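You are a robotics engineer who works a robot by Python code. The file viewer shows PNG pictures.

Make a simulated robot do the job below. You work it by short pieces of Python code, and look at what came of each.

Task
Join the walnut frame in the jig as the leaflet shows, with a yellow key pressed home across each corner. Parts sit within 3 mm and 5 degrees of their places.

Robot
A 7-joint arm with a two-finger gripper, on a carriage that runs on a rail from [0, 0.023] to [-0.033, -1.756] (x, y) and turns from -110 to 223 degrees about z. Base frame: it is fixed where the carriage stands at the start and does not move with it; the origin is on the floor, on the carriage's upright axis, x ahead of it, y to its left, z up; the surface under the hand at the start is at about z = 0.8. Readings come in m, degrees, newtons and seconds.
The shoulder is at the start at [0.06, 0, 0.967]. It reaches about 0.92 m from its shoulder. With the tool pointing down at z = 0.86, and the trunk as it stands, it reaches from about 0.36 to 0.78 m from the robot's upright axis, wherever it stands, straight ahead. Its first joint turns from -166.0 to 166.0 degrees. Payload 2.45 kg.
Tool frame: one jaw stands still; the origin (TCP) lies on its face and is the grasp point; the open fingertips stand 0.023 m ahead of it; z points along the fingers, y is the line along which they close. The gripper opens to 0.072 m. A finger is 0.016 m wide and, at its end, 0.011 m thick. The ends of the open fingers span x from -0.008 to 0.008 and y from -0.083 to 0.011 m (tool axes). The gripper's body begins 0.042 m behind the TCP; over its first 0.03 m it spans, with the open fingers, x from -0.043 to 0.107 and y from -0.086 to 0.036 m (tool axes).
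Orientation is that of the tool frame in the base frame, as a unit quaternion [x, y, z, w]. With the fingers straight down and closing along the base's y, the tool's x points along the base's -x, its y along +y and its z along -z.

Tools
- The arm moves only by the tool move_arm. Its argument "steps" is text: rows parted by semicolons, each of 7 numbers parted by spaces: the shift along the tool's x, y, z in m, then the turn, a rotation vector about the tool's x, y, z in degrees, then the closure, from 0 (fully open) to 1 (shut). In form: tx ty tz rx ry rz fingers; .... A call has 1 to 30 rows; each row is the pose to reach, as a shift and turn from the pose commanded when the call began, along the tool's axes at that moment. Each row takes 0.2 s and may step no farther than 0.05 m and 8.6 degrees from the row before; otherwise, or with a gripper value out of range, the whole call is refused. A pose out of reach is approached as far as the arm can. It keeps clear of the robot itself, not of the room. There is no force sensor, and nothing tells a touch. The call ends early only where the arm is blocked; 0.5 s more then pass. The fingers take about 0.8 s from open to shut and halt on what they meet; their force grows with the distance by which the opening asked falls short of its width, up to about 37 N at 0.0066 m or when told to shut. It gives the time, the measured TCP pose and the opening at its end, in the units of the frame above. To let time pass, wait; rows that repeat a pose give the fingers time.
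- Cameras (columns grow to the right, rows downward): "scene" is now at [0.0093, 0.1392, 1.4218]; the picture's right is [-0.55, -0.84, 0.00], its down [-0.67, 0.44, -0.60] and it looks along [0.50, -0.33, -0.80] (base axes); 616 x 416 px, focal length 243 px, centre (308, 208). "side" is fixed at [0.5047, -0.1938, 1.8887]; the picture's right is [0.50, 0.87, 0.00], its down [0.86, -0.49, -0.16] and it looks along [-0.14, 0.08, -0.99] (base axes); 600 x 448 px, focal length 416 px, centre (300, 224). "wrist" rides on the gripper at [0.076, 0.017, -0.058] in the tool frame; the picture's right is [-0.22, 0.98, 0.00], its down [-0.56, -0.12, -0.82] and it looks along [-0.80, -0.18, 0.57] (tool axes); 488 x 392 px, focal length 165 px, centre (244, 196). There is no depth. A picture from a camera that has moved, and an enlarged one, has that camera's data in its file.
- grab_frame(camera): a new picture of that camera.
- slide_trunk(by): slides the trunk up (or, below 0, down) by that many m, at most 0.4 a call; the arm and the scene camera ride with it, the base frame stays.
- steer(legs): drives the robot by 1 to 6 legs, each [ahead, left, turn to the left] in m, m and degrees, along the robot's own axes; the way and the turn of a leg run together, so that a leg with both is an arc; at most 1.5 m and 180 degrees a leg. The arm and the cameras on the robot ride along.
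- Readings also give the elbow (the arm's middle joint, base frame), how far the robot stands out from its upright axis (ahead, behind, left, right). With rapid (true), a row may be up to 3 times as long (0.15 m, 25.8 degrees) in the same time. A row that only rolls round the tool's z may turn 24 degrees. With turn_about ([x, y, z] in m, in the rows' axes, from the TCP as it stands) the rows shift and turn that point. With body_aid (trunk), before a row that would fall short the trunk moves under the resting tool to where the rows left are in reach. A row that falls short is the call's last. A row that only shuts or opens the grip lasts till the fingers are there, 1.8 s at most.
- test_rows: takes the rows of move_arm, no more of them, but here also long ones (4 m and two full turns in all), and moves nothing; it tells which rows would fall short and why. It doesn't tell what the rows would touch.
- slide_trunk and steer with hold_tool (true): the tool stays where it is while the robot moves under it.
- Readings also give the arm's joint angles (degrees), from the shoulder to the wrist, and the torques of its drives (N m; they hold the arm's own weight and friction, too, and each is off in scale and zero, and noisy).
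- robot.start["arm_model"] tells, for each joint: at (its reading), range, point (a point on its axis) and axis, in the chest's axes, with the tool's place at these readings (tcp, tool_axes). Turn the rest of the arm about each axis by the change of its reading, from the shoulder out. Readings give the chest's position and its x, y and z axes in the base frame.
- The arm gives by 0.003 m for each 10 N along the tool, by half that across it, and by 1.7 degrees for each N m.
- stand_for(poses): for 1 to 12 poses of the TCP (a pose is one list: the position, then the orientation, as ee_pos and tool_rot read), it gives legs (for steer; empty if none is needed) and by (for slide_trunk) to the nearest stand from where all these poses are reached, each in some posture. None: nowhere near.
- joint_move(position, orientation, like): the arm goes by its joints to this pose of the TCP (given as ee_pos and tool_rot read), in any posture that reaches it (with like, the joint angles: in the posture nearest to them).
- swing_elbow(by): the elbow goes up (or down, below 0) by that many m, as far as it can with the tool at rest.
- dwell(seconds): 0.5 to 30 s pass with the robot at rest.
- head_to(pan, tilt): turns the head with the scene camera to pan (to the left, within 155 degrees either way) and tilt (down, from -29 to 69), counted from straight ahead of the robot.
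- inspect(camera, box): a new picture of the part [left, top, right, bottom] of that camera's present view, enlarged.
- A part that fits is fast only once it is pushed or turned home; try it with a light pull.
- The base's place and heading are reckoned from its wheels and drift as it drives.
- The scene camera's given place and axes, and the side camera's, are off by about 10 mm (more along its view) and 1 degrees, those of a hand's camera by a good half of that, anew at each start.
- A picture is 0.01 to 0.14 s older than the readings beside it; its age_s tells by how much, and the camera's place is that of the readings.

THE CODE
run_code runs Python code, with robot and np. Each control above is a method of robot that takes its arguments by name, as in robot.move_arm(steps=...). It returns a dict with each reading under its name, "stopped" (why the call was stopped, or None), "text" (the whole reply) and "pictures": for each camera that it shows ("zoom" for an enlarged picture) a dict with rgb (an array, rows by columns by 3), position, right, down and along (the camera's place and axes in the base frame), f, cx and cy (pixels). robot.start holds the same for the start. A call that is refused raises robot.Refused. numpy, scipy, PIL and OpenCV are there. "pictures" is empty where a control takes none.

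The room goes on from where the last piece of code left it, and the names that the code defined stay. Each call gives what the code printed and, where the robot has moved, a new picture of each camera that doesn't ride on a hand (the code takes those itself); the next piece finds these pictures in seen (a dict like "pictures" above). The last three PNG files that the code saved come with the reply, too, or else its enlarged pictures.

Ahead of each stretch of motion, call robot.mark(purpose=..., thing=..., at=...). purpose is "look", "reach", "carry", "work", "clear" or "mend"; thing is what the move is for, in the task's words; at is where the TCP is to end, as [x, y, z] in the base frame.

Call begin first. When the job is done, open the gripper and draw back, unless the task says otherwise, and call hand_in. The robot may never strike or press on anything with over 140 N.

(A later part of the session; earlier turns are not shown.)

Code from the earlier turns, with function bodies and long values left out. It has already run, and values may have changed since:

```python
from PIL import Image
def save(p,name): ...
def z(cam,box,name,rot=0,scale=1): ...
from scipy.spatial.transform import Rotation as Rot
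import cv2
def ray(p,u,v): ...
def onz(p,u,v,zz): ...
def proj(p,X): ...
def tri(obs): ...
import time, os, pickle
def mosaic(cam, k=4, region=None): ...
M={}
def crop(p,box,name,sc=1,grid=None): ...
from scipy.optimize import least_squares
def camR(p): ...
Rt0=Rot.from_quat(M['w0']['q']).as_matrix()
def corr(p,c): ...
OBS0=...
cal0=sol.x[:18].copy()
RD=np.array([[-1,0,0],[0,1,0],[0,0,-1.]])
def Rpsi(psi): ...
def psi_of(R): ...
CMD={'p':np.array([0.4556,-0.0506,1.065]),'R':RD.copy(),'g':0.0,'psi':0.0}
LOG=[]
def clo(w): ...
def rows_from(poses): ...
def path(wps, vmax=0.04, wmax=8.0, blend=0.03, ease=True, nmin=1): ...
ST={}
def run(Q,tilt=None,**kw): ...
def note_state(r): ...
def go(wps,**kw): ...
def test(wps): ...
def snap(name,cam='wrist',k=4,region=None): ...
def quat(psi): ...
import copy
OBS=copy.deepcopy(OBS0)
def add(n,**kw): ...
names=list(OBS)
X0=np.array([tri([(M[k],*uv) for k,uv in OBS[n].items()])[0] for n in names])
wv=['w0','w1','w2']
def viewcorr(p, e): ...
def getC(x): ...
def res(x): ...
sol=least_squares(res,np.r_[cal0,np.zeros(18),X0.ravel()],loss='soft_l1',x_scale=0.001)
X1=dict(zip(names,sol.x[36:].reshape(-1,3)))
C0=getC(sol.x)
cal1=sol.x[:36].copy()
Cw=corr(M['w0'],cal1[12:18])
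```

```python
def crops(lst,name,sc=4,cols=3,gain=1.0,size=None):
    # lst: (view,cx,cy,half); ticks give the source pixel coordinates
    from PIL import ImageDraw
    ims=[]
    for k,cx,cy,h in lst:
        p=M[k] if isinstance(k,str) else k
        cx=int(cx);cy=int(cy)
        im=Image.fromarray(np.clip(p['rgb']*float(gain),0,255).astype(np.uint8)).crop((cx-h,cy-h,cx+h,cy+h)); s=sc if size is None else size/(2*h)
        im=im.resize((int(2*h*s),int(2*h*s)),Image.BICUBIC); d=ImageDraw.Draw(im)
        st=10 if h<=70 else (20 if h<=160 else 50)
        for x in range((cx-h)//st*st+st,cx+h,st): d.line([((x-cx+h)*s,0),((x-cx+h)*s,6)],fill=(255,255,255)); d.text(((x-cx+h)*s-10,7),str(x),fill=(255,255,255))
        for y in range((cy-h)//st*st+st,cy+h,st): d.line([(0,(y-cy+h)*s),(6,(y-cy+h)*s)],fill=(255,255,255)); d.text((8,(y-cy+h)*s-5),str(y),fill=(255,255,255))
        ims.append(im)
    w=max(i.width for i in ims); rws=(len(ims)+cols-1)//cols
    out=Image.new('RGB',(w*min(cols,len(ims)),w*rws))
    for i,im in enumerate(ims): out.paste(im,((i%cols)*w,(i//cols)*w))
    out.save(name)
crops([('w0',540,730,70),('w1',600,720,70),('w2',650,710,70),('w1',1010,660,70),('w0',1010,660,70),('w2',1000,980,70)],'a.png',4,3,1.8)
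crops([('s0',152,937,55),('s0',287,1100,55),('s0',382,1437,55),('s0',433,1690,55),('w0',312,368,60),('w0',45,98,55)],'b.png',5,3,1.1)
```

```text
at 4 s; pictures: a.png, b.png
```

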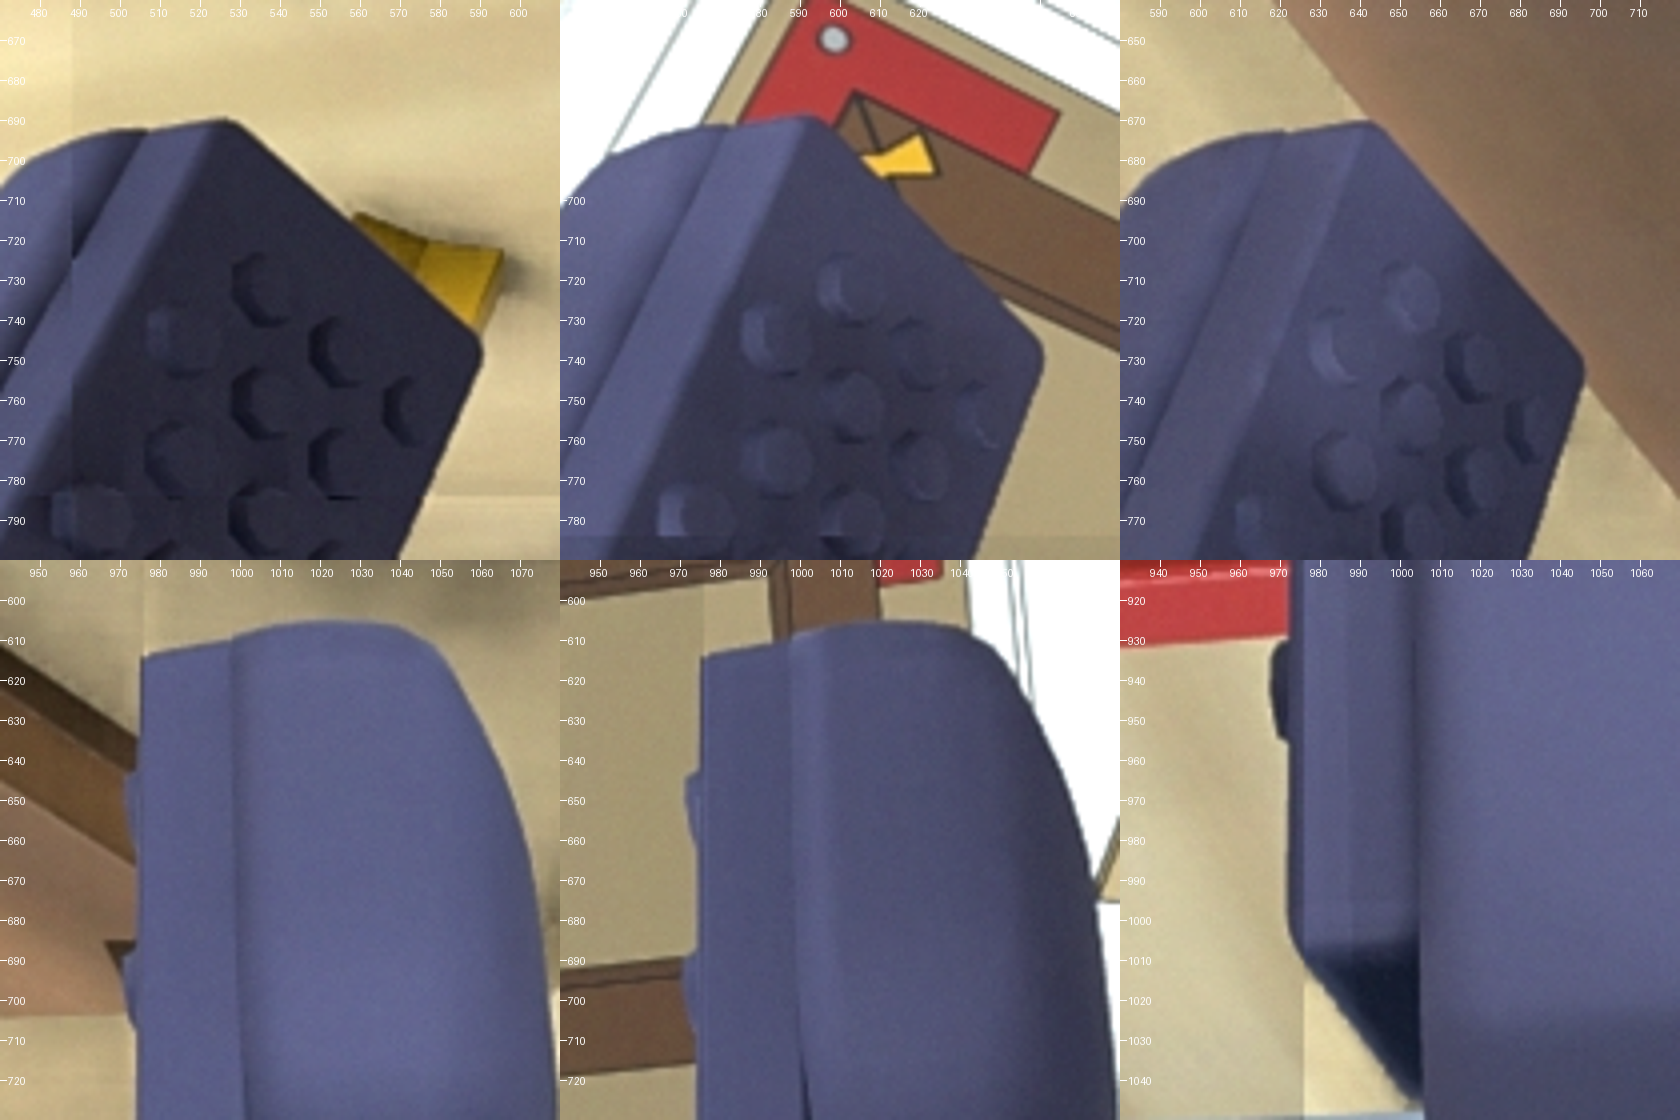

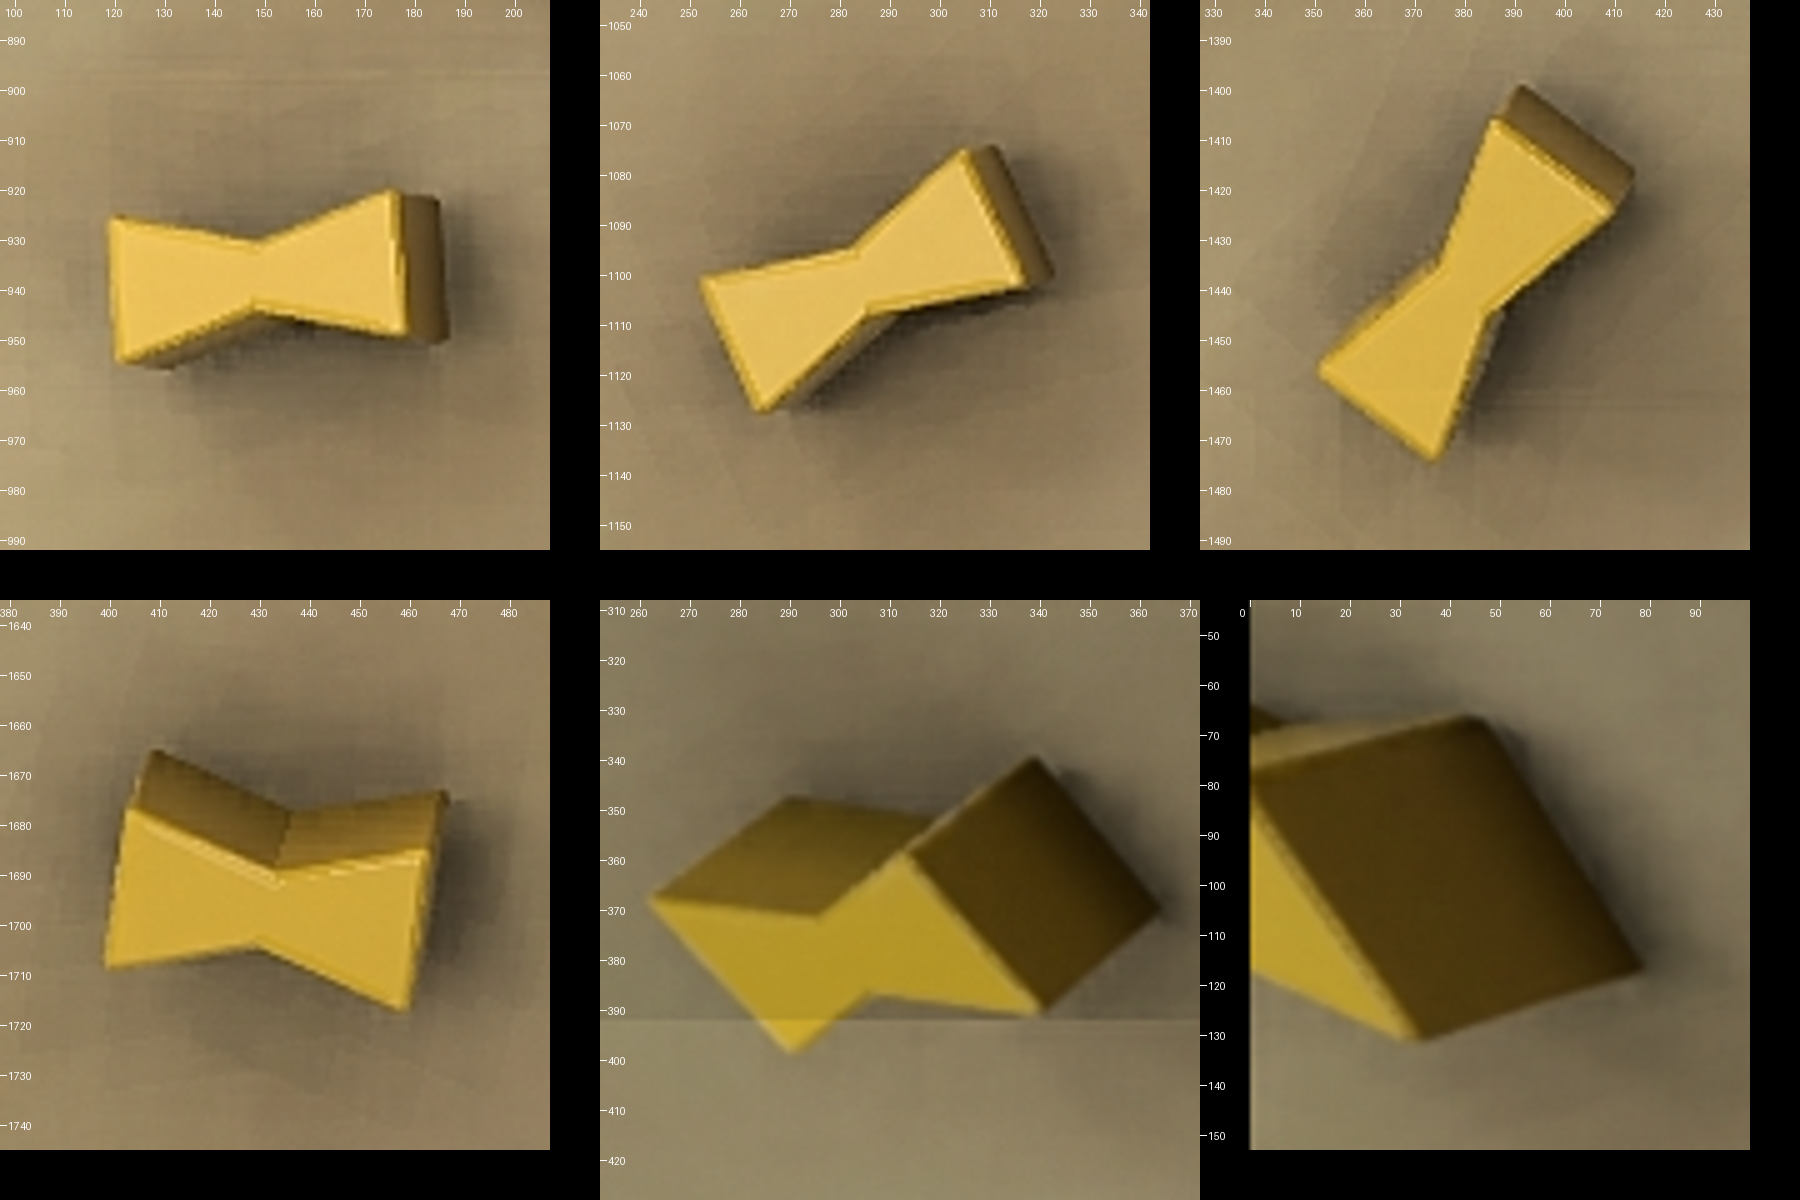

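```python
lib=r'''
from scipy.ndimage import map_coordinates, gaussian_filter, gaussian_filter1d
# ---------- models: each gives prisms [(poly Nx2 ccw, z0, z1)] and edges (E x 2 x 3) in its own frame
def ring(poly,z): 
    P=np.c_[np.array(poly),np.full(len(poly),z)]; return [(P[i],P[(i+1)%len(P)]) for i in range(len(P))]
def vert(poly,z0,z1): return [(np.r_[p,z0],np.r_[p,z1]) for p in poly]
def bar_model(L,D):
    Wt,Wb,H,Hl,d,a,b,l=D
    h=L/2; s=2**-.5
    m=np.array([-s,s]); n=np.array([-s,-s]); T=np.array([h,0])
    pk=[T+(d-a)*m,T+(d-b)*m+l*n,T+(d+b)*m+l*n,T+(d+a)*m]
    pk2=[np.array([-p[0],p[1]]) for p in pk[::-1]]
    top=[(-h,0),(h,0)]+pk+[(h-Wt,Wt),(-h+Wt,Wt)]+pk2
    low=[(-h,0),(h,0),(h-Wb,Wb),(-h+Wb,Wb)]; up=[(-h,0),(h,0),(h-Wt,Wt),(-h+Wt,Wt)]
    E=ring(top,H)+vert(low[:2],0,H)+vert(up[2:],Hl,H)+ring([up[2],low[2],low[3],up[3]],Hl)[:3]+vert(low[2:],0,Hl)+ring(low,0)
    w=np.ones(len(E)); w[-4:]=0.3
    return [(np.array(low),0,Hl),(np.array(up),0,H)],np.array(E),w
def key_model(D):
    l,b,a,H=D
    poly=[(-l,-b),(0,-a),(l,-b),(l,b),(0,a),(-l,b)]
    E=ring(poly,H)+vert(poly,0,H)+ring(poly,0)
    w=np.ones(len(E)); w[-6:]=0.4
    return [(np.array([poly[0],poly[1],poly[4],poly[5]]),0,H),(np.array(poly[1:5]),0,H)],np.array(E),w
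def rect(x0,x1,y0,y1):
    x0,x1=sorted((x0,x1));y0,y1=sorted((y0,y1)); return np.array([(x0,y0),(x1,y0),(x1,y1),(x0,y1)])
def jig_model(D):
    ix,iy,sw,la,lb,sh,r,bx,by,bt=D   # z=0 is the board's top; stops as inner boxes, rounded by r
    PR=[];E=[];w=[]
    for sx in(-1,1):
        for sy in(-1,1):
            for q in (rect(sx*(ix+r),sx*(ix+sw-r),sy*(iy+sw-r),sy*(iy-la+r)),rect(sx*(ix+r),sx*(ix-lb+r),sy*(iy+r),sy*(iy+sw-r))):
                PR.append((q,0,sh-r)); e=ring(q,sh-r)+vert(q,r,sh-r)+ring(q,r); E+=e; w+=[1]*8+[0.3]*4
    PR.append((rect(-bx,bx,-by,by),-bt,0))
    return PR,np.array(E),np.array(w,float)
def T4(v):
    # x,y,z,yaw[,roll,pitch]
    R=Rot.from_euler('z',v[3]).as_matrix()
    if len(v)>4: R=R@Rot.from_rotvec([v[4],v[5],0]).as_matrix()
    return R,np.array(v[:3])
def planes(pr,R,t,shr=0.0002):
    poly,z0,z1=pr; e=np.roll(poly,-1,0)-poly; n=np.c_[e[:,1],-e[:,0]]; n/=np.linalg.norm(n,axis=1)[:,None]
    N=np.r_[np.c_[n,np.zeros(len(n))],[[0,0,1],[0,0,-1]]]; c=np.r_[(n*poly).sum(1),z1,-z0]-shr
    Nw=N@R.T; return Nw,c+Nw@t
def hidden(X,C,PL):
    h=np.zeros(len(X),bool); d=C-X
    for N,c in PL:
        num=c[None]-X@N.T; den=d@N.T
        with np.errstate(all='ignore'): t=num/den
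        t1=np.where(den>0,t,np.inf).min(1); t0=np.where(den<0,t,-np.inf).max(1)
        h|=(np.maximum(t0,0)<np.minimum(t1,1))
    return h
def prep(v):
    if 'img' not in v:
        a=v['rgb'].astype(np.float32)
        v['img']=cv2.GaussianBlur(a,(0,0),0.7)
        b=cv2.GaussianBlur(a,(0,0),1.5)
        m=((b[...,2]>b[...,0]+6)&(b[...,2]>b[...,1]+3)).astype(np.uint8)
        m=cv2.morphologyEx(m,cv2.MORPH_OPEN,np.ones((7,7),np.uint8))
        v['mask']=cv2.dilate(m,np.ones((11,11),np.uint8))
    return v
def find_edges(v,uv,nrm,rng,chan=None):
    img=v['img']; tan=np.c_[-nrm[:,1],nrm[:,0]]
    s=np.arange(-rng-1,rng+1.01,0.25); tt=np.array([-3,-1.5,0,1.5,3])
    P=uv[:,None,None,:]+s[None,:,None,None]*nrm[:,None,None,:]+tt[None,None,:,None]*tan[:,None,None,:]-0.5
    pr=np.stack([map_coordinates(img[...,c],[P[...,1],P[...,0]],order=1,mode='nearest').mean(2) for c in range(3)],-1)
    if chan=='red': pr=(150*(pr[...,0]-pr[...,1])/(pr[...,0]+pr[...,1]+8))[...,None]
    g=np.linalg.norm(gaussian_filter1d(pr,2,axis=1,order=1),axis=-1)*4
    gw=g*np.exp(-0.5*(s/(rng*1.0))**2)[None]
    ism=np.zeros_like(g,bool); ism[:,1:-1]=(g[:,1:-1]>=g[:,:-2])&(g[:,1:-1]>g[:,2:]); ism[:,:4]=False; ism[:,-4:]=False
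    i=np.where(ism,gw,0).argmax(1); k=np.arange(len(i)); ok=ism[k,i]; i=np.clip(i,1,len(s)-2)
    a,b,c=g[k,i-1],g[k,i],g[k,i+1]
    off=s[i]+0.25*0.5*(a-c)/np.minimum(a-2*b+c,-1e-9)
    return off,np.where(ok,b,0)
class World:
    def __init__(s): s.P={};s.prior={};s.views={};s.pts=[];s.S={};s.extra=[]
    def par(s,n,val,sig=None,mean=None):
        s.P[n]=np.array(val,float); 
        if sig is not None: s.prior[n]=(np.array(val if mean is None else mean,float),np.broadcast_to(np.array(sig,float),s.P[n].shape))
    def addview(s,k,objs,sig=(0.0005,0.12)):
        v=prep(M[k]); s.views[k]=list(objs)
        if v['cam']=='wrist' or v['cam']=='scene':
            if v['cam']=='scene': sig=(0.0004,0.04)
            s.par('e_'+k,np.zeros(6),[sig[0]]*3+[np.radians(sig[1])]*3)
    def cam(s,k,P=None):
        P=P or s.P; v=M[k]; c=corr(v,P[v['cam']])
        if 'e_'+k in P:
            if v['cam']=='scene': c=corr(c,P['e_'+k])
            else: c=viewcorr(c,P['e_'+k])
        return c
    def model(s,o,P):
        if o[0]=='L': return bar_model(P['len'][0],P['bar'])
        if o[0]=='S': return bar_model(P['len'][1],P['bar'])
        if o[0]=='K': return key_model(P['key'])
        return jig_model(P['jigd'])
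    def pose(s,o,P=None,k=None):
        P=P or s.P; v=P[o]
        if o.endswith('h'):   # held: pose in an upright frame that rides on the tool
            e=P['e_'+k]; Rt=Rot.from_rotvec(e[3:]).as_matrix()@Rot.from_quat(M[k]['q']).as_matrix()@RD.T; R,t=T4(v)
            return Rt@R,M[k]['ee']+e[:3]+Rt@t
        if len(v)==3:
            z=P['zt'][0]+(P['jigd'][9] if (o[0]=='J' or o.endswith('j')) else 0)
            return T4([v[0],v[1],z,v[2]])
        return T4(v)
    def match(s,k,rng=4,step=9,minG=2.0):
        c=s.cam(k); v=M[k]; H,W=v['rgb'].shape[:2]; PL=[];info={}
        for o in s.views[k]:
            pr,E,w=s.model(o,s.P); R,t=s.pose(o,s.P,k); info[o]=(pr,E,w,R,t); PL+=[planes(p,R,t) for p in pr]
        out={}
        for o,(pr,E,w,R,t) in info.items():
            Ew=E@R.T+t; idx=[];ts=[];sg=[]
            for i,(a,b) in enumerate(Ew):
                tt=np.linspace(0,1,400); X=a+tt[:,None]*(b-a); dep=(X-c['position'])@c['along']
                uv=proj(c,X); ok=(dep>0.02)&(uv[:,0]>8)&(uv[:,0]<W-8)&(uv[:,1]>8)&(uv[:,1]<H-8)
                if ok.sum()<2: continue
                tt=tt[ok];uv=uv[ok]; al=np.linalg.norm(uv-uv[0],axis=1)
                if al[-1]<9: continue
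                n=int(np.clip((al[-1]-8)/step,0,30))+1
                q=np.interp(np.linspace(4,al[-1]-4,n) if n>1 else [al[-1]/2],al,tt); side=0
                if o[0]=='J':
                    poly,z0,z1=pr[i//12]; V=np.r_[np.c_[poly,np.full(4,s.P['jigd'][6])],np.c_[poly,np.full(4,z1)]]@R.T+t
                    if ((V-c['position'])@c['along']).min()<0.02: continue
                    d=uv[-1]-uv[0]; nn=np.array([-d[1],d[0]])/np.linalg.norm(d); dd=(proj(c,V)-uv[0])@nn
                    if dd.max()<0.05: side=1
                    elif dd.min()>-0.05: side=-1
                    else: continue
                idx+=[i]*len(q); ts+=list(q); sg+=[side]*len(q)
            if not idx: continue
            idx=np.array(idx);ts=np.array(ts);sg=np.array(sg)
            X=Ew[idx,0]+ts[:,None]*(Ew[idx,1]-Ew[idx,0]); dX=Ew[idx,1]-Ew[idx,0]
            uv=proj(c,X); d=proj(c,X+1e-4*dX)-uv; nrm=np.c_[-d[:,1],d[:,0]]; nrm/=np.linalg.norm(nrm,axis=1)[:,None]
            ro=s.roff(c,X,nrm,sg); uv=uv+nrm*ro[:,None]
            ok=~hidden(X,c['position'],PL)
            ok&=(uv[:,0]>6)&(uv[:,0]<W-6)&(uv[:,1]>6)&(uv[:,1]<H-6)
            ui=np.clip(uv.astype(int),0,[W-1,H-1]); ok&=v['mask'][ui[:,1],ui[:,0]]==0
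            off,g=find_edges(v,uv,nrm,rng,'red' if o[0]=='J' else None); ok&=g>(minG if o[0]!='J' else 5)
            wt=w[idx]*np.minimum(1,np.sqrt(g/6))
            out[o]=dict(idx=idx[ok],t=ts[ok],uv=(uv+nrm*off[:,None])[ok],n=nrm[ok],w=wt[ok],sg=sg[ok])
        s.S[k]=out
    def roff(s,c,X,nrm,sg,P=None):
        P=P or s.P
        if not sg.any(): return np.zeros(len(X))
        Xc=(X-c['position'])@np.stack([c['right'],c['down'],c['along']],1); xn=(Xc[:,:2]*nrm).sum(1)/Xc[:,2]
        return sg*P['jigd'][6]*c['f']/Xc[:,2]*np.sqrt(1+xn**2)
    def vres(s,k,P,mods,detail=False):
        c=s.cam(k,P); out={}
        for o,m in s.S.get(k,{}).items():
            if o[0] not in mods: mods[o[0]]=s.model(o,P)[1]
            R,t=s.pose(o,P,k); E=mods[o[0]][m['idx']]; X=(E[:,0]+m['t'][:,None]*(E[:,1]-E[:,0]))@R.T+t
            r=((proj(c,X)-m['uv'])*m['n']).sum(1)+s.roff(c,X,m['n'],m['sg'],P)
            out[o]=r if detail else r*m['w']/1.0
        return out
    def fit(s,free,views=None,nfev=12,verbose=True):
        views=views or list(s.views); free=list(free)+[n for n in ['e_'+k for k in views] if n in s.P and n not in free]
        sz=[s.P[n].size for n in free]; ix=np.r_[0,np.cumsum(sz)]
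        def unpack(x):
            P=dict(s.P)
            for n,a,b in zip(free,ix[:-1],ix[1:]): P[n]=x[a:b]
            return P
        def rob(r): return np.sign(r)*np.sqrt(np.log1p((r/0.8)**2))*0.8
        def part(k,P,mods): 
            o=s.vres(k,P,mods); return rob(np.concatenate(list(o.values()))) if o else np.zeros(0)
        def rest(P):
            r=[np.zeros(0)]
            for fn in s.extra: r.append(fn(P,views))
            for n in free:
                if n in s.prior: r.append((P[n]-s.prior[n][0])/s.prior[n][1])
            return np.concatenate(r)
        def f(x):
            P=unpack(x); mods={}; return np.concatenate([part(k,P,mods) for k in views]+[rest(P)])
        def jac(x):
            P=unpack(x); mods0={}; base=[part(k,P,mods0) for k in views]+[rest(P)]; o=np.r_[0,np.cumsum([len(b) for b in base])]
            J=np.zeros((o[-1],len(x)))
            for n,a,b in zip(free,ix[:-1],ix[1:]):
                shape=n in('len','bar','key','jigd')
                for j in range(a,b):
                    y=x.copy(); y[j]+=1e-6; Q=unpack(y); mods={} if shape else mods0
                    for i,k in enumerate(views):
                        if shape or n=='zt' or n=='e_'+k or n==M[k]['cam'] or n in s.views[k]: J[o[i]:o[i+1],j]=(part(k,Q,mods)-base[i])/1e-6
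                    J[o[-2]:,j]=(rest(Q)-base[-1])/1e-6
            return J
        sol=least_squares(f,np.concatenate([s.P[n] for n in free]),jac=jac,x_scale='jac',max_nfev=nfev)
        s.P=unpack(sol.x.copy()); cov=np.linalg.pinv(sol.jac.T@sol.jac); sd=np.sqrt(np.diag(cov)); s.sd={n:sd[a:b] for n,a,b in zip(free,ix[:-1],ix[1:])}
        if verbose:
            for k in views: print(k,{o:(len(r),round(float(np.median(np.abs(r))),2)) for o,r in s.vres(k,s.P,{},True).items() if len(r)})
    def refine(s,free,views=None,rngs=(5,3,2)):
        for i,r in enumerate(rngs):
            for k in (views or s.views): s.match(k,r)
            s.fit(free,views,verbose=(i==len(rngs)-1))
    def draw(s,k,objs=None,sc=1,box=None,gain=1.3,pts=False):
        c=s.cam(k); im=np.clip(M[k]['rgb']*gain,0,255).astype(np.uint8)
        box=box or (0,0,im.shape[1],im.shape[0]); box=[int(b) for b in box]
        im=np.array(Image.fromarray(im).crop(box).resize((int((box[2]-box[0])*sc),int((box[3]-box[1])*sc)),Image.BICUBIC))
        objs=objs or s.views[k]; PL=[]
        for o in objs:
            R,t=s.pose(o,s.P,k); PL+=[planes(p,R,t) for p in s.model(o,s.P)[0]]
        for o in objs:
            R,t=s.pose(o,s.P,k); E=s.model(o,s.P)[1]
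            if o[0]=='J':
                D=s.P['jigd'].copy(); D[6]=0; E=jig_model(D)[1]
            for a,b in E@R.T+t:
                n=int(np.linalg.norm(b-a)/0.001)+2; X=a+np.linspace(0,1,n)[:,None]*(b-a)
                X=X[~hidden(X,c['position'],PL)&((X-c['position'])@c['along']>0.02)]
                for u,v in (proj(c,X)-box[:2])*sc-0.5:
                    if abs(u)<1e4 and abs(v)<1e4: cv2.circle(im,(int(round(u*16)),int(round(v*16))),10,(0,255,0),-1,cv2.LINE_AA,4)
        return Image.fromarray(im)
    def show(s,names):
        for n in names: print(n,np.round(s.P[n]*1000,2),'+-',np.round(s.sd.get(n,np.zeros(1))*1000,2))
'''
open('lib.py','w').write(lib); exec(lib)
Wd=World()
Wd.par('side',cal1[:6],[0.01]*3+[0.0175]*3,np.zeros(6)); Wd.par('scene',cal1[6:12],[0.01]*3+[0.0175]*3,np.zeros(6)); Wd.par('wrist',cal1[12:18],[0.006]*3+[0.01]*3,np.zeros(6))
Wd.par('zt',[0.8066]); Wd.par('len',[0.258,0.198]); Wd.par('bar',[0.0295,0.036,0.020,0.008,0.021,0.003,0.0065,0.013],0.003)
Wd.par('key',[0.013,0.0065,0.003,0.017],0.003); Wd.par('jigd',[0.1,0.13,0.022,0.055,0.045,0.012,0.002,0.128,0.159,0.010],[.003]*6+[0.0005,.003,.003,.003])
def barpose(ta,tb):  # tips in the order -u, +u (inward is to the left)
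    d=tb-ta; return [*(ta+tb)[:2]/2,np.arctan2(d[1],d[0])]
Wd.par('L1',barpose(X1['L1t+'],onz(C0['s0'],182,831,0.8266))); Wd.par('L2',barpose(X1['L2t+'],X1['L2t-'])); Wd.par('S1',barpose(X1['S1t+'],X1['S1t-'])); Wd.par('S2',barpose(X1['S2tf'],X1['S2tn']))
cj=np.mean([X1[n] for n in 'ABCD'],0); d=X1['B']+X1['C']-X1['A']-X1['D']; Wd.par('J',[cj[0],cj[1],np.arctan2(d[1],d[0])])
KP=[((120,940),(177.5,935)),((258,1114),(311,1088)),((362.5,1465),(398,1415)),((401,1692),(462,1701))]
for i,(a,b) in enumerate(KP):
    Wd.par('K%d'%(i+1),barpose(onz(C0['s0'],*a,0.8236),onz(C0['s0'],*b,0.8236)))
ALL=['L1','L2','S1','S2','J','K1','K2','K3','K4']
for k in ['s0','s2','h0','h2','w0','w1','w2']: Wd.addview(k,ALL)
for i,k in enumerate(wv): Wd.P['e_'+k]=cal1[18+6*i:24+6*i].copy()
Wd.draw('w1').save('a.png'); Wd.draw('h0',box=(100,550,1380,1560),sc=1.3).save('b.png'); Wd.draw('s2',box=(0,50,1850,1800)).save('c.png')
```

```text
at 4 s; pictures: a.png, b.png, c.png
```

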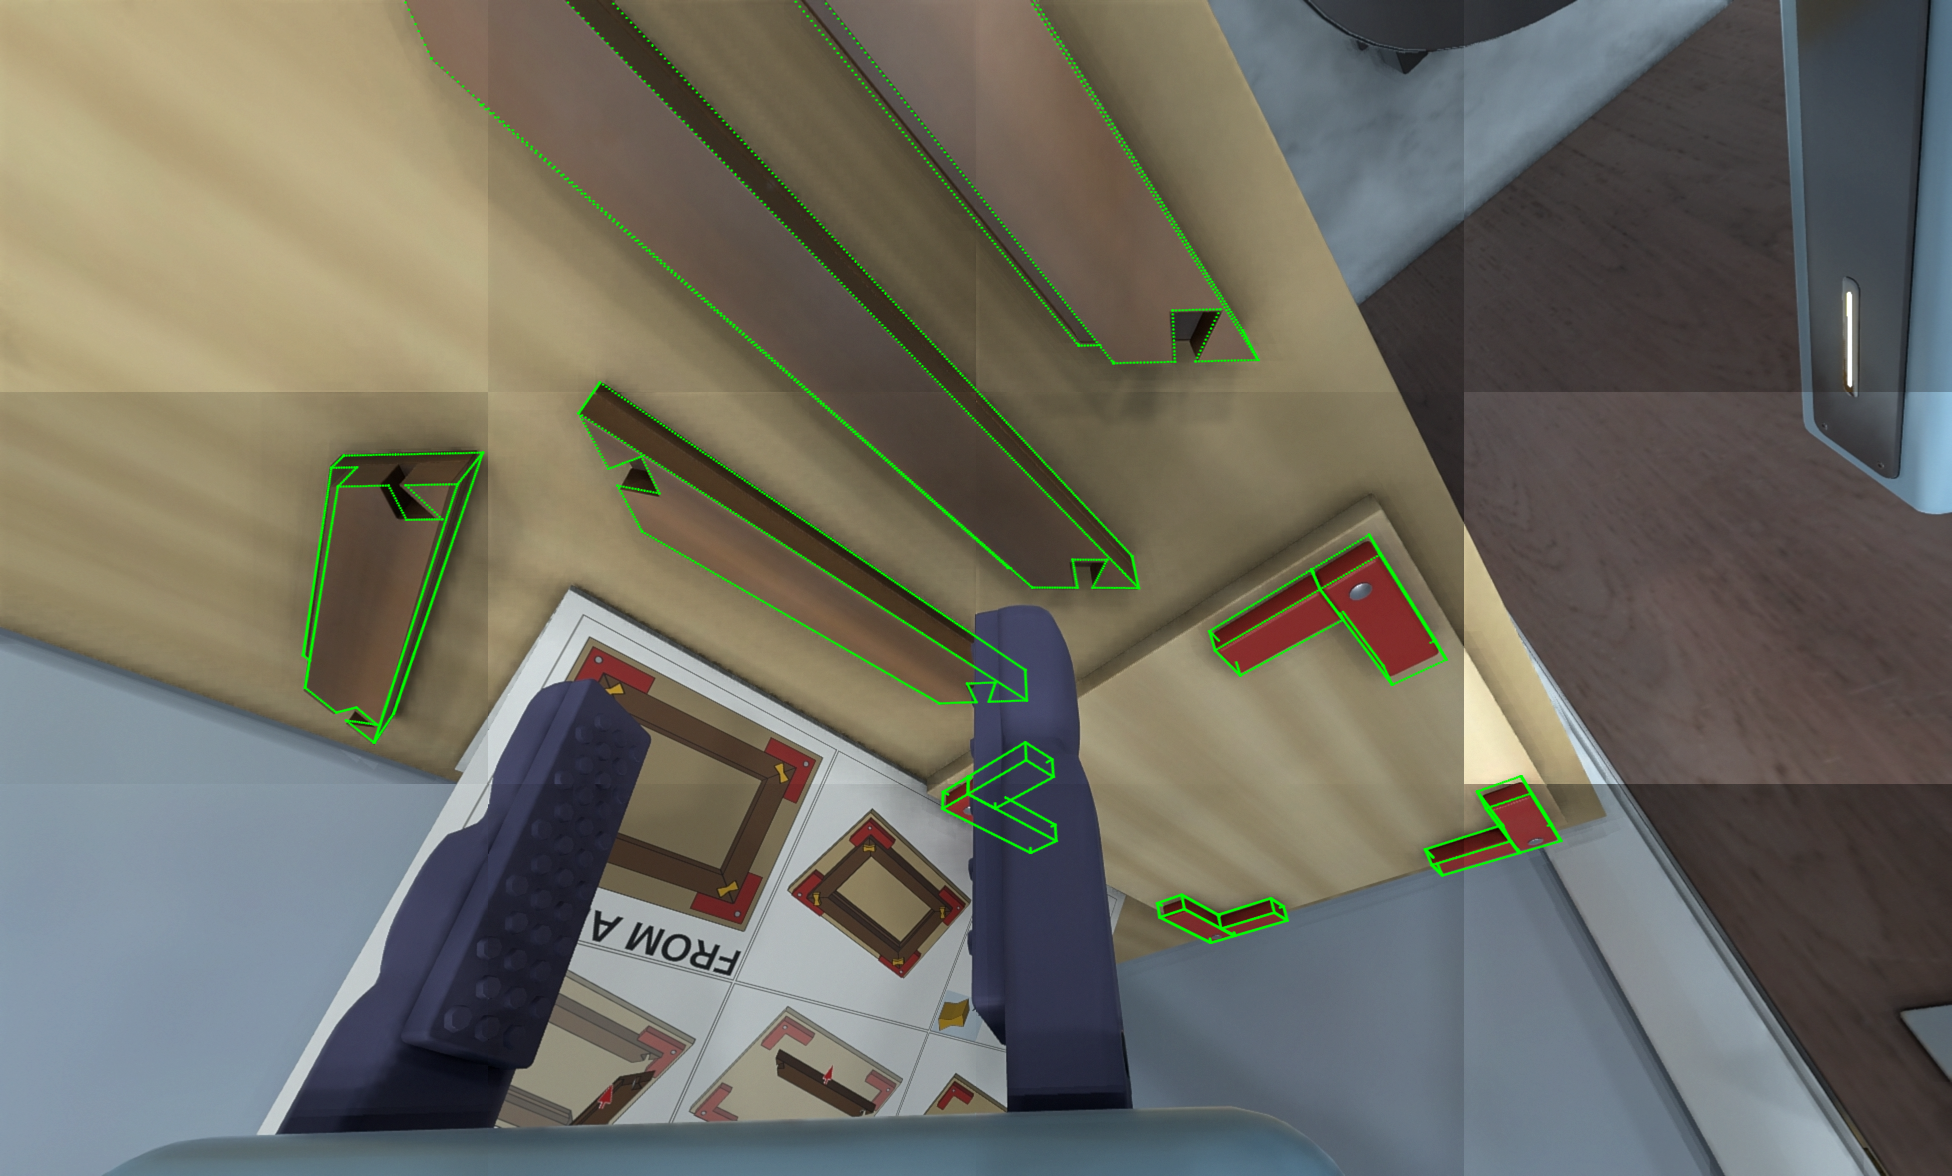

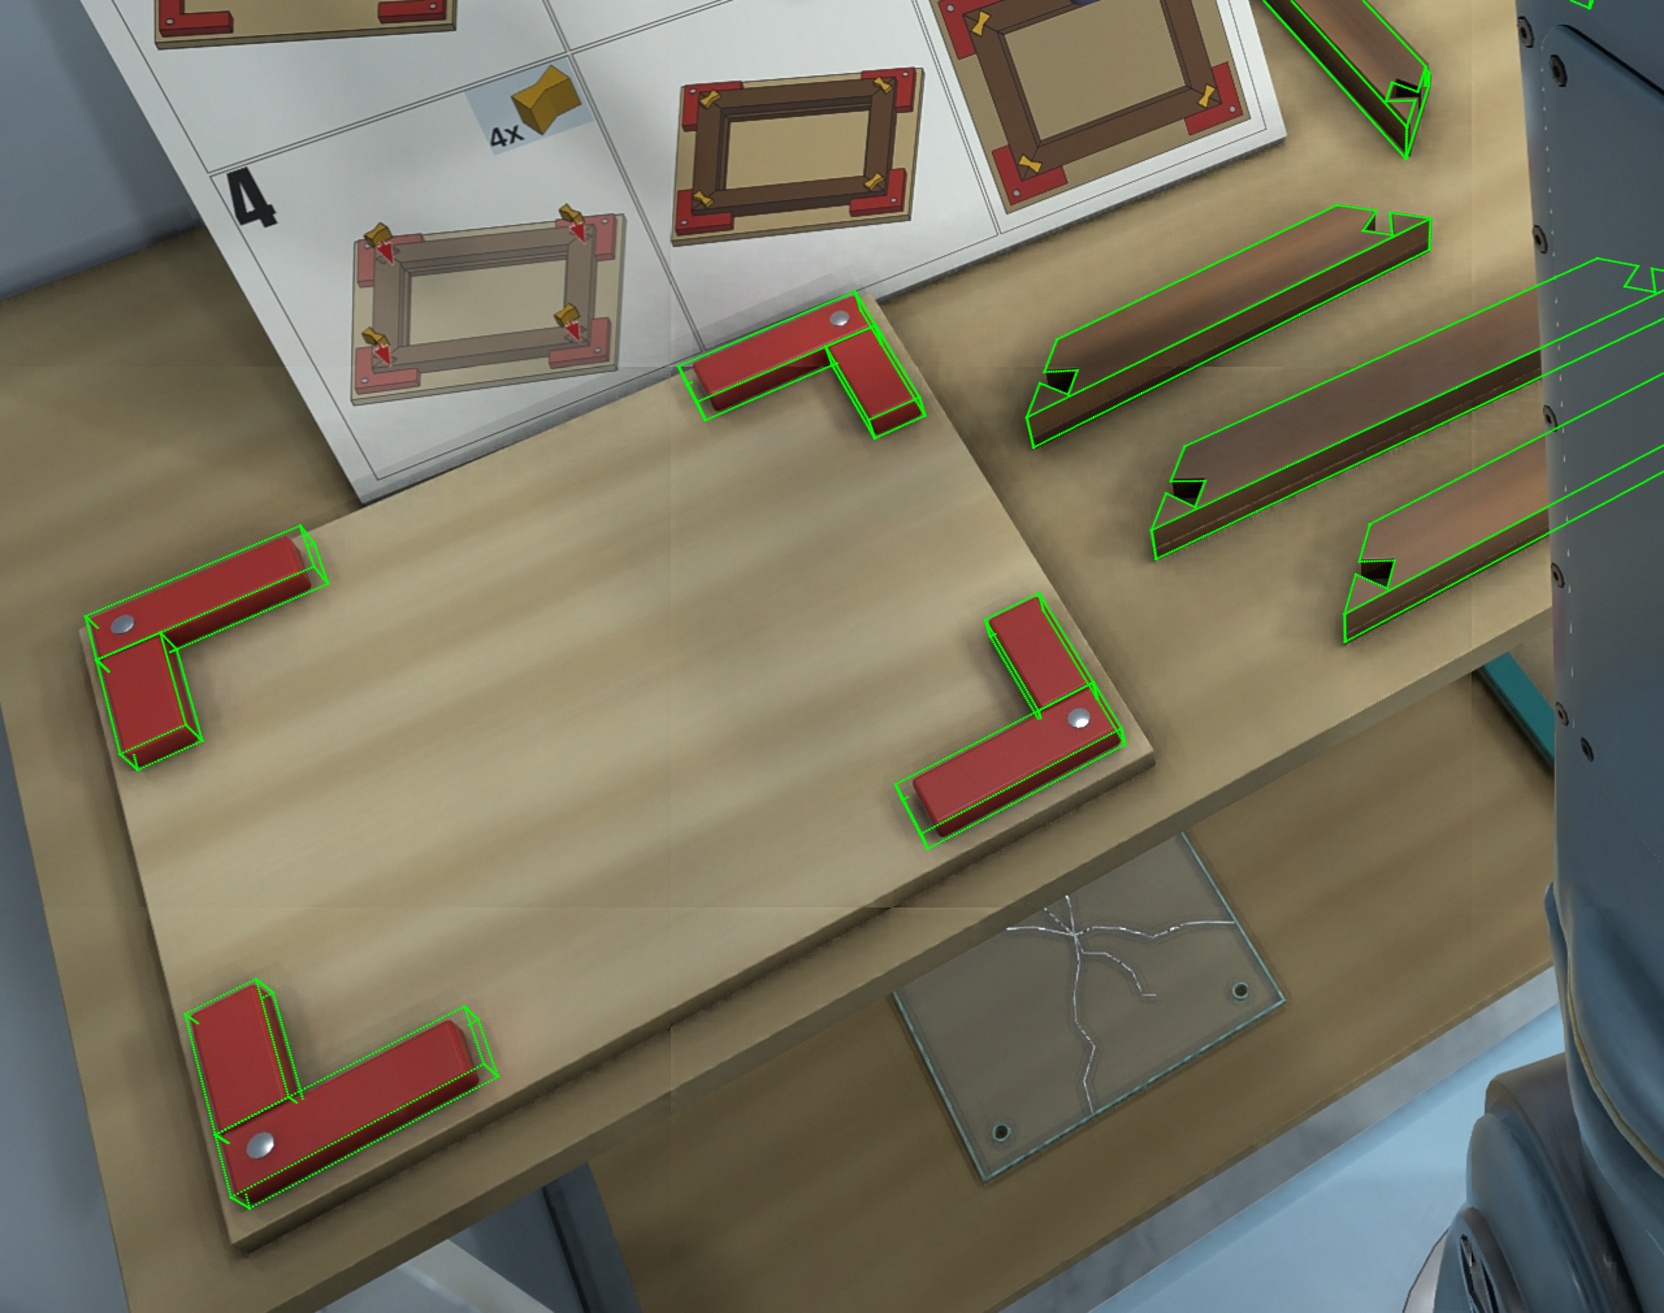

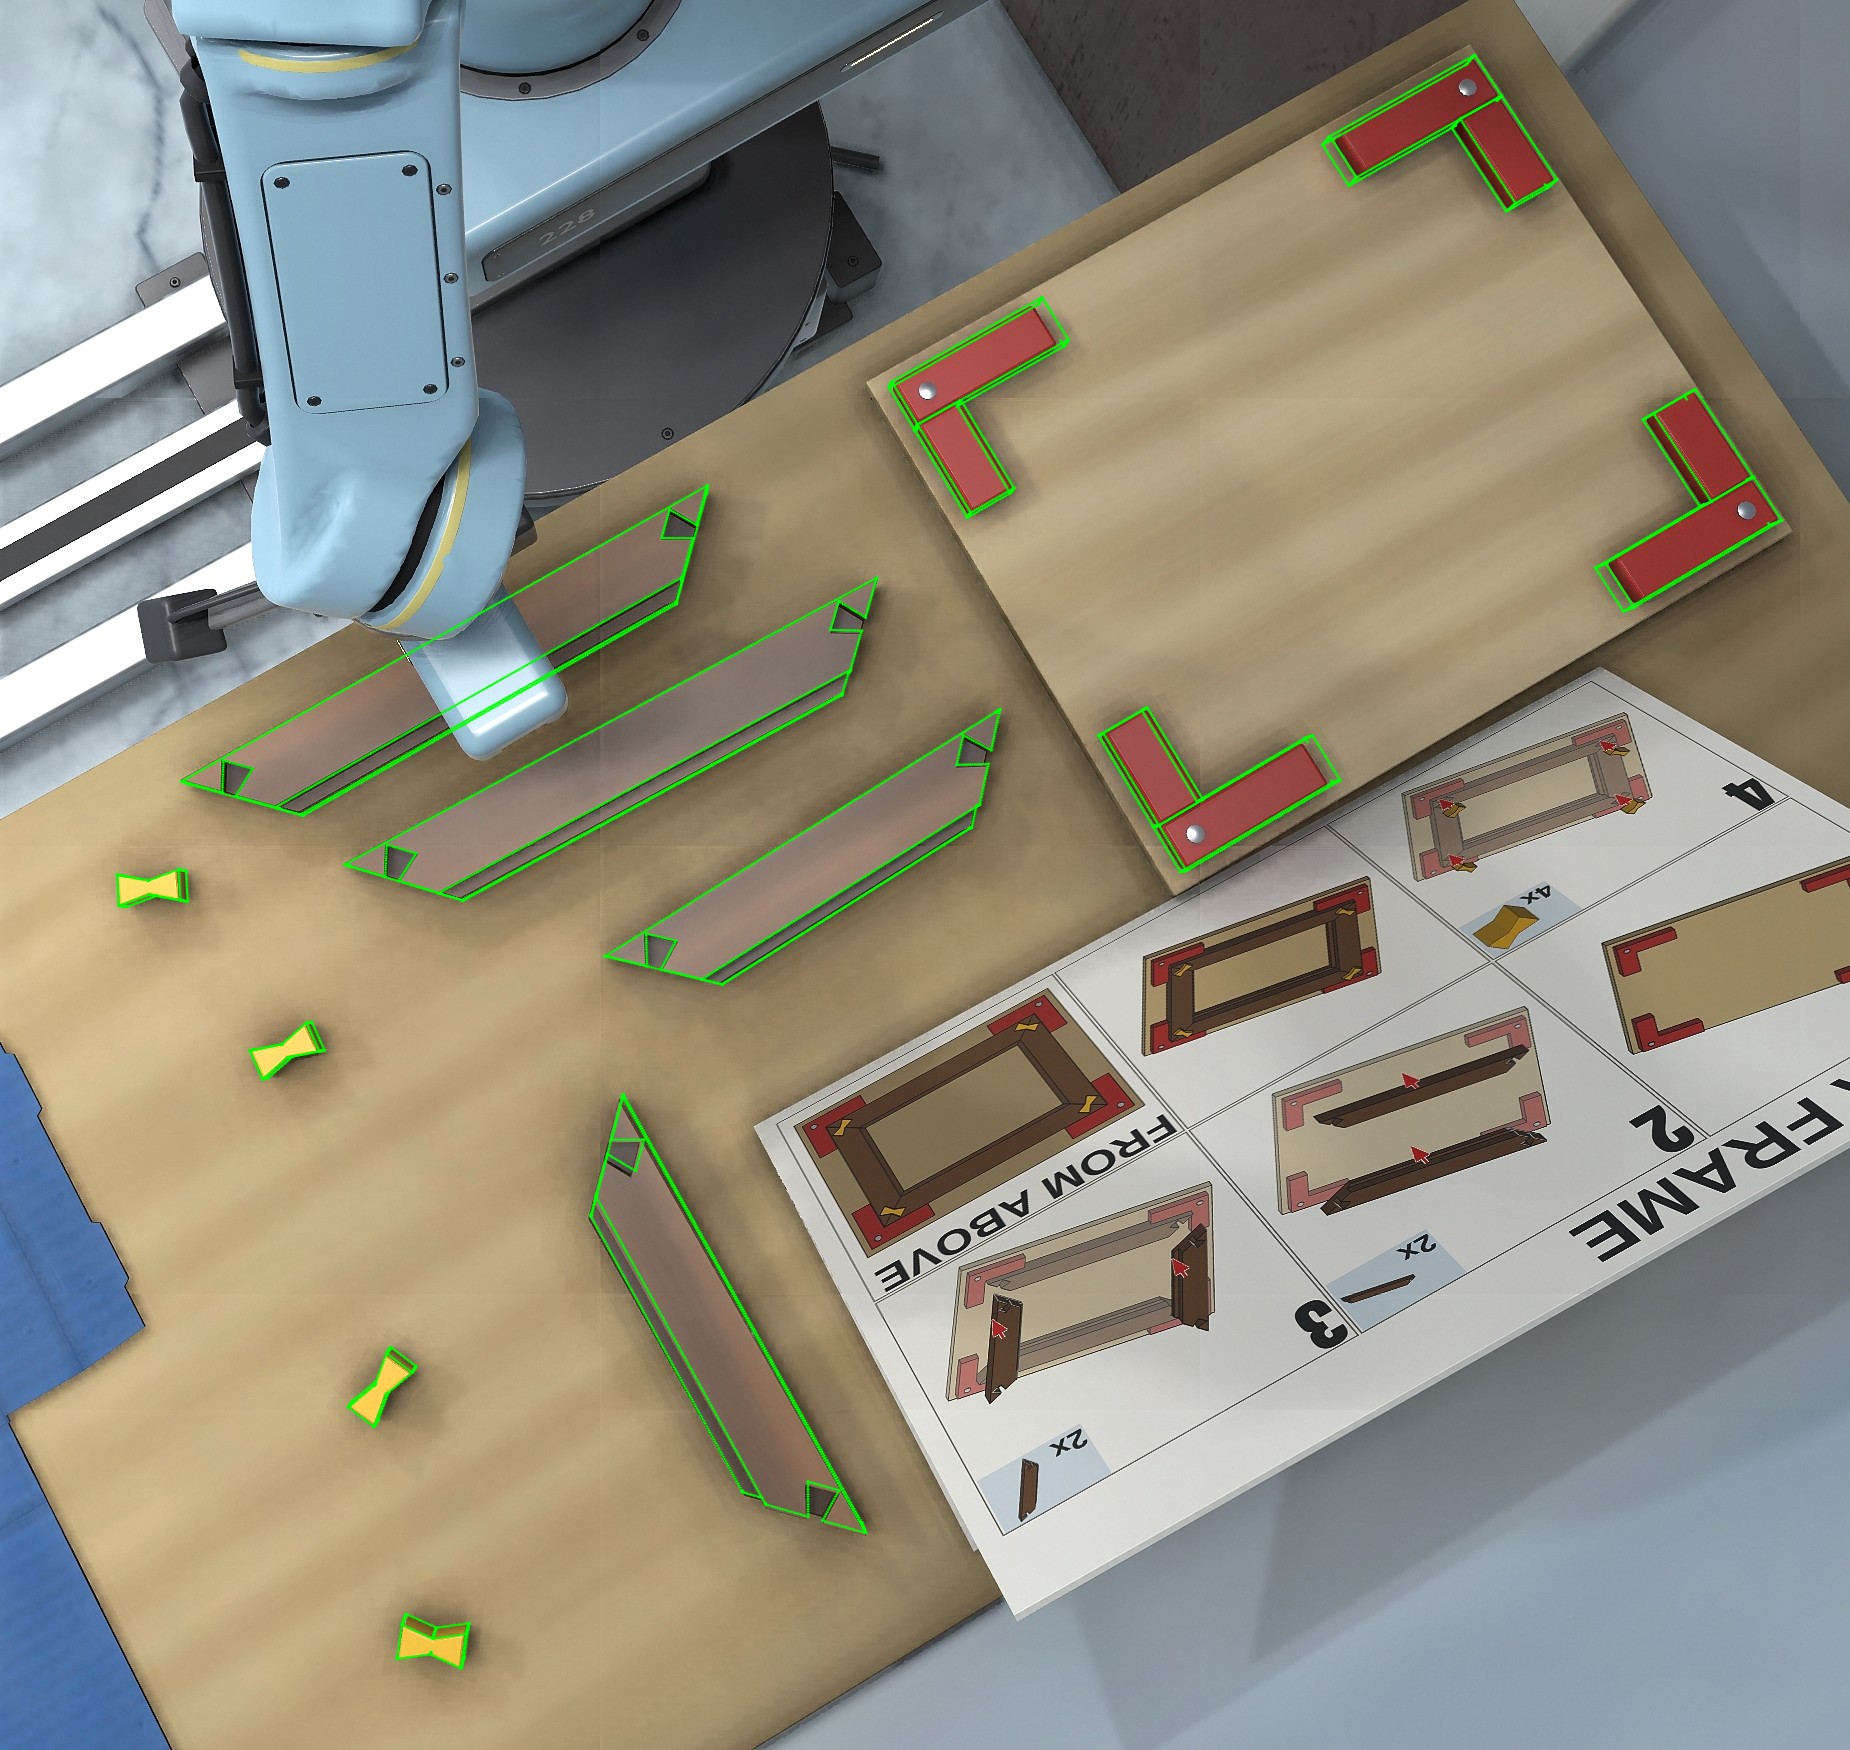

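```python
Wd.P['jigd'][3]=0.050; Wd.prior['jigd'][0][3]=0.05; Wd.P['jigd'][4]=0.0445
Wd.P['S2'][:]=barpose(X1['S2tf'],onz(C0['s0'],619.5,1150,0.8266)); Wd.P['S2'][1]-=0.0005
Wd.par('pad',[0.0005,0.0075,0.0228,0.0],[0.0008,0.0007,0.0004,0.00001])
PADO=[('w0',1,(528,689)),('w0',-1,(591.5,747)),('w1',1,(594.5,678)),('w1',-1,(652,738)),('w2',1,(644,669)),('w2',-1,(697.5,731))]
def toolcam(P,k='w0'):
    c=corr(M[k],P['wrist']); Rt=Rot.from_quat(M[k]['q']).as_matrix(); d=dict(c)
    d['position']=Rt.T@(c['position']-M[k]['ee'])
    for a in('right','down','along'): d[a]=Rt.T@c[a]
    return d
def padres(P,views):
    c=toolcam(P); e,hx,zt,_=P['pad']; r=[]
    for k,sx,uv in PADO: r+=list((proj(c,[sx*hx,-M[k]['w']-e,zt])-uv)/1.5)
    r+=list((proj(c,[hx,e,zt])-(975.5,614))/1.0)
    return np.array(r)
LP=['lBR','lBL','lTL','lc1','lc2','tab','p1','p2','p3','led']
Wd.par('lp',np.array([X1[n] for n in LP]).ravel())
def lpres(P,views):
    r=[np.zeros(0)]; X=P['lp'].reshape(-1,3); C={k:Wd.cam(k,P) for k in ['s0','h0','w0','w1','w2'] if k in views}
    for n,x in zip(LP,X):
        for k,uv in OBS[n].items():
            if k in C: r.append((proj(C[k],x)-uv)/1.2)
    return np.concatenate(r)
Wd.extra=[padres,lpres]
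FREE=['side','scene','wrist','zt','len','bar','key','jigd','pad','lp']+ALL
t0=time.time(); Wd.refine(FREE,rngs=(6,4,3,2)); print(time.time()-t0)
Wd.show([n for n in FREE if n!='lp']+['e_w0','e_w1','e_w2','e_h0','e_h2'])
print(padres(Wd.P,None)); print(toolcam(Wd.P)['position'])
```

```text
Traceback (most recent call last):
  File "code15", line 26, in <module>
    t0=time.time(); Wd.refine(FREE,rngs=(6,4,3,2)); print(time.time()-t0)
                    ~~~~~~~~~^^^^^^^^^^^^^^^^^^^^^
  File "code15", line 13, in padres
    for k,sx,uv in PADO: r+=list((proj(c,[sx*hx,-M[k]['w']-e,zt])-uv)/1.5)
                                                 ~~~~^^^^^
KeyError: 'w'
at 4 s; pictures: none, as the robot has not moved
```

```python
M['w0']['w']=0.0721
t0=time.time(); Wd.refine(FREE,rngs=(6,4,3,2)); print(time.time()-t0)
Wd.show([n for n in FREE if n!='lp']+['e_w0','e_w1','e_w2','e_h0','e_h2'])
print(padres(Wd.P,None)); print(toolcam(Wd.P)['position'])
```

```text
s0 {'L1': (188, 0.46), 'L2': (112, 0.48), 'S1': (168, 0.32), 'S2': (179, 0.62), 'J': (211, 0.21), 'K1': (31, 0.37), 'K2': (29, 0.23), 'K3': (28, 0.3), 'K4': (31, 0.22)}
s2 {'L1': (154, 0.37), 'L2': (174, 0.44), 'S1': (174, 0.35), 'S2': (179, 0.6), 'J': (282, 0.21), 'K1': (31, 0.36), 'K2': (28, 0.24), 'K3': (28, 0.3), 'K4': (31, 0.22)}
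h0 {'L1': (72, 0.27), 'L2': (91, 0.33), 'S1': (114, 0.28), 'S2': (90, 0.13), 'J': (262, 0.12)}
h2 {'L1': (84, 0.27), 'L2': (95, 0.29), 'S1': (115, 0.24), 'S2': (93, 0.15), 'J': (264, 0.12), 'K2': (4, 0.77), 'K3': (5, 0.11), 'K4': (28, 0.39)}
w0 {'L1': (24, 0.79), 'L2': (184, 0.71), 'S1': (171, 0.27), 'S2': (100, 0.16), 'J': (121, 0.19), 'K1': (27, 0.37), 'K2': (40, 0.22), 'K3': (18, 0.32), 'K4': (8, 0.14)}
w1 {'L1': (158, 0.72), 'L2': (121, 0.19), 'S1': (114, 0.34), 'S2': (172, 0.22), 'J': (116, 0.34)}
w2 {'L1': (117, 0.41), 'L2': (158, 0.29), 'S1': (124, 0.21), 'S2': (3, 1.48), 'J': (56, 0.31)}
46.55778527259827
side [ 2.97 -1.04  1.75 17.75  5.33 15.12] +- [1.14 1.09 2.98 0.91 1.15 3.3 ]
scene [  0.27 -10.01   5.9    7.69   0.35  -3.13] +- [1.83 0.76 2.23 0.79 2.12 2.73]
wrist [-1.53 -2.36 11.79 -0.24 -0.33 -4.9 ] +- [0.31 0.38 0.84 1.26 2.91 1.91]
zt [800.87] +- [0.8]
len [257.75 198.06] +- [0.79 0.61]
bar [29.44 34.94 21.48  8.81 21.28  3.64  7.22 12.77] +- [0.09 0.11 0.14 0.17 0.08 0.05 0.05 0.05]
key [12.19  6.1   2.85 19.02] +- [0.07 0.05 0.07 0.21]
jigd [100.49 130.34  20.73  50.15  45.18   9.8    0.35 128.   159.    12.91] +- [0.31 0.41 0.1  0.18 0.17 0.18 0.07 3.   3.   0.23]
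pad [ 0.65  7.53 22.69  0.  ] +- [0.23 0.13 0.4  0.01]
L1 [  334.19  -192.06 -1589.67] +- [0.53 0.5  3.36]
L2 [  403.79  -149.88 -1616.41] +- [0.48 0.34 3.36]
S1 [  485.84  -104.76 -1556.8 ] +- [0.56 0.4  3.37]
S2 [ 640.33 -229.65 3134.07] +- [0.82 0.81 3.38]
J [463.75 179.11 -19.19] +- [1.32 1.04 3.35]
K1 [ 363.89 -354.89 1135.35] +- [0.72 0.81 7.46]
K2 [ 452.54 -338.79 1484.1 ] +- [0.68 0.71 6.97]
K3 [ 590.45 -371.19 1975.01] +- [0.95 0.92 9.06]
K4 [ 686.43 -402.13  895.44] +- [1.22 1.18 9.24]
e_w0 [ 0.15  0.73 -0.46  0.19 -0.07  1.36] +- [0.37 0.45 0.38 1.26 1.31 1.19]
e_w1 [ 0.97 -0.65  0.34  1.36 -1.61  0.56] +- [0.31 0.31 0.3  1.27 1.26 1.2 ]
e_w2 [-0.32  0.15  0.24 -1.43  0.27 -1.71] +- [0.36 0.41 0.38 1.28 1.29 1.21]
e_h0 [-0.01  0.11 -0.1   0.07  0.01 -0.  ] +- [0.33 0.34 0.3  0.54 0.54 0.51]
e_h2 [ 0.01 -0.13  0.11 -0.06 -0.01  0.  ] +- [0.33 0.34 0.3  0.54 0.54 0.51]
[-0.595   0.2989 -0.1538 -0.3344  0.619  -0.0522  1.1223 -0.48   -0.6524  0.5947 -0.3341 -0.0783 -0.1023 -0.1845]
[ 0.0681  0.0143 -0.0497]
at 4 s; pictures: none, as the robot has not moved
```

```python
def objT(o): return Wd.pose(o)
def locate(k,objs,free,sig=(0.0007,0.15),rngs=(8,4,2)):
    Wd.addview(k,objs,sig); ex=Wd.extra; Wd.extra=[]
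    try: Wd.refine(free,[k],rngs)
    finally: Wd.extra=ex
    e=Wd.P['e_'+k] if 'e_'+k in Wd.P else None
    if e is not None: print('view err mm',np.round(e[:3]*1000,2),'deg',np.round(np.degrees(e[3:]),2))
def truetool(k):
    e=Wd.P['e_'+k]; return M[k]['ee']+e[:3],Rot.from_rotvec(e[3:]).as_matrix()@Rot.from_quat(M[k]['q']).as_matrix()
R,t=objT('L1'); psi=np.degrees(Wd.P['L1'][2])+180
g=t+R@np.array([0,-0.0018,0.0088+0.0022+0.023]); print(g,psi)
robot.mark(purpose='reach',thing='first long walnut bar',at=g.tolist())
go([(g+[0,0,0.025],psi,clo(0.046)),(g,psi,clo(0.046))],vmax=0.022)
snap('w3'); locate('w3',ALL,[])
p,Rr=truetool('w3'); print('tool in bar frame',R.T@(p-t)*1000,psi_of(Rr))
Wd.draw('w3').save('a.png')
```

```text
[ 0.3324 -0.192   0.8349] 88.918453611414
t 5.4 ee [ 0.332  -0.1901  0.8439] err mm [-0.4  1.9  9. ] rot err [-0.34 -1.94  0.11] w 0.046 J [40.6, 23.8, 6.0, 139.6, -10.5, 17.4, -122.6] T [0.6, -7.07, -0.3, 0.51, -0.15, 0.48, -0.03] chest [-0.0009, 0.0009, 0.9681]
w3 {'L1': (2, 1.42), 'L2': (134, 0.27), 'S1': (127, 0.29), 'J': (52, 0.81)}
view err mm [0.78 0.83 0.01] deg [-0.05  0.28  0.02]
tool in bar frame [-2.7626 -1.4607 43.0451] 89.0589841862959
at 5 s; pictures: scene, side, a.png
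```

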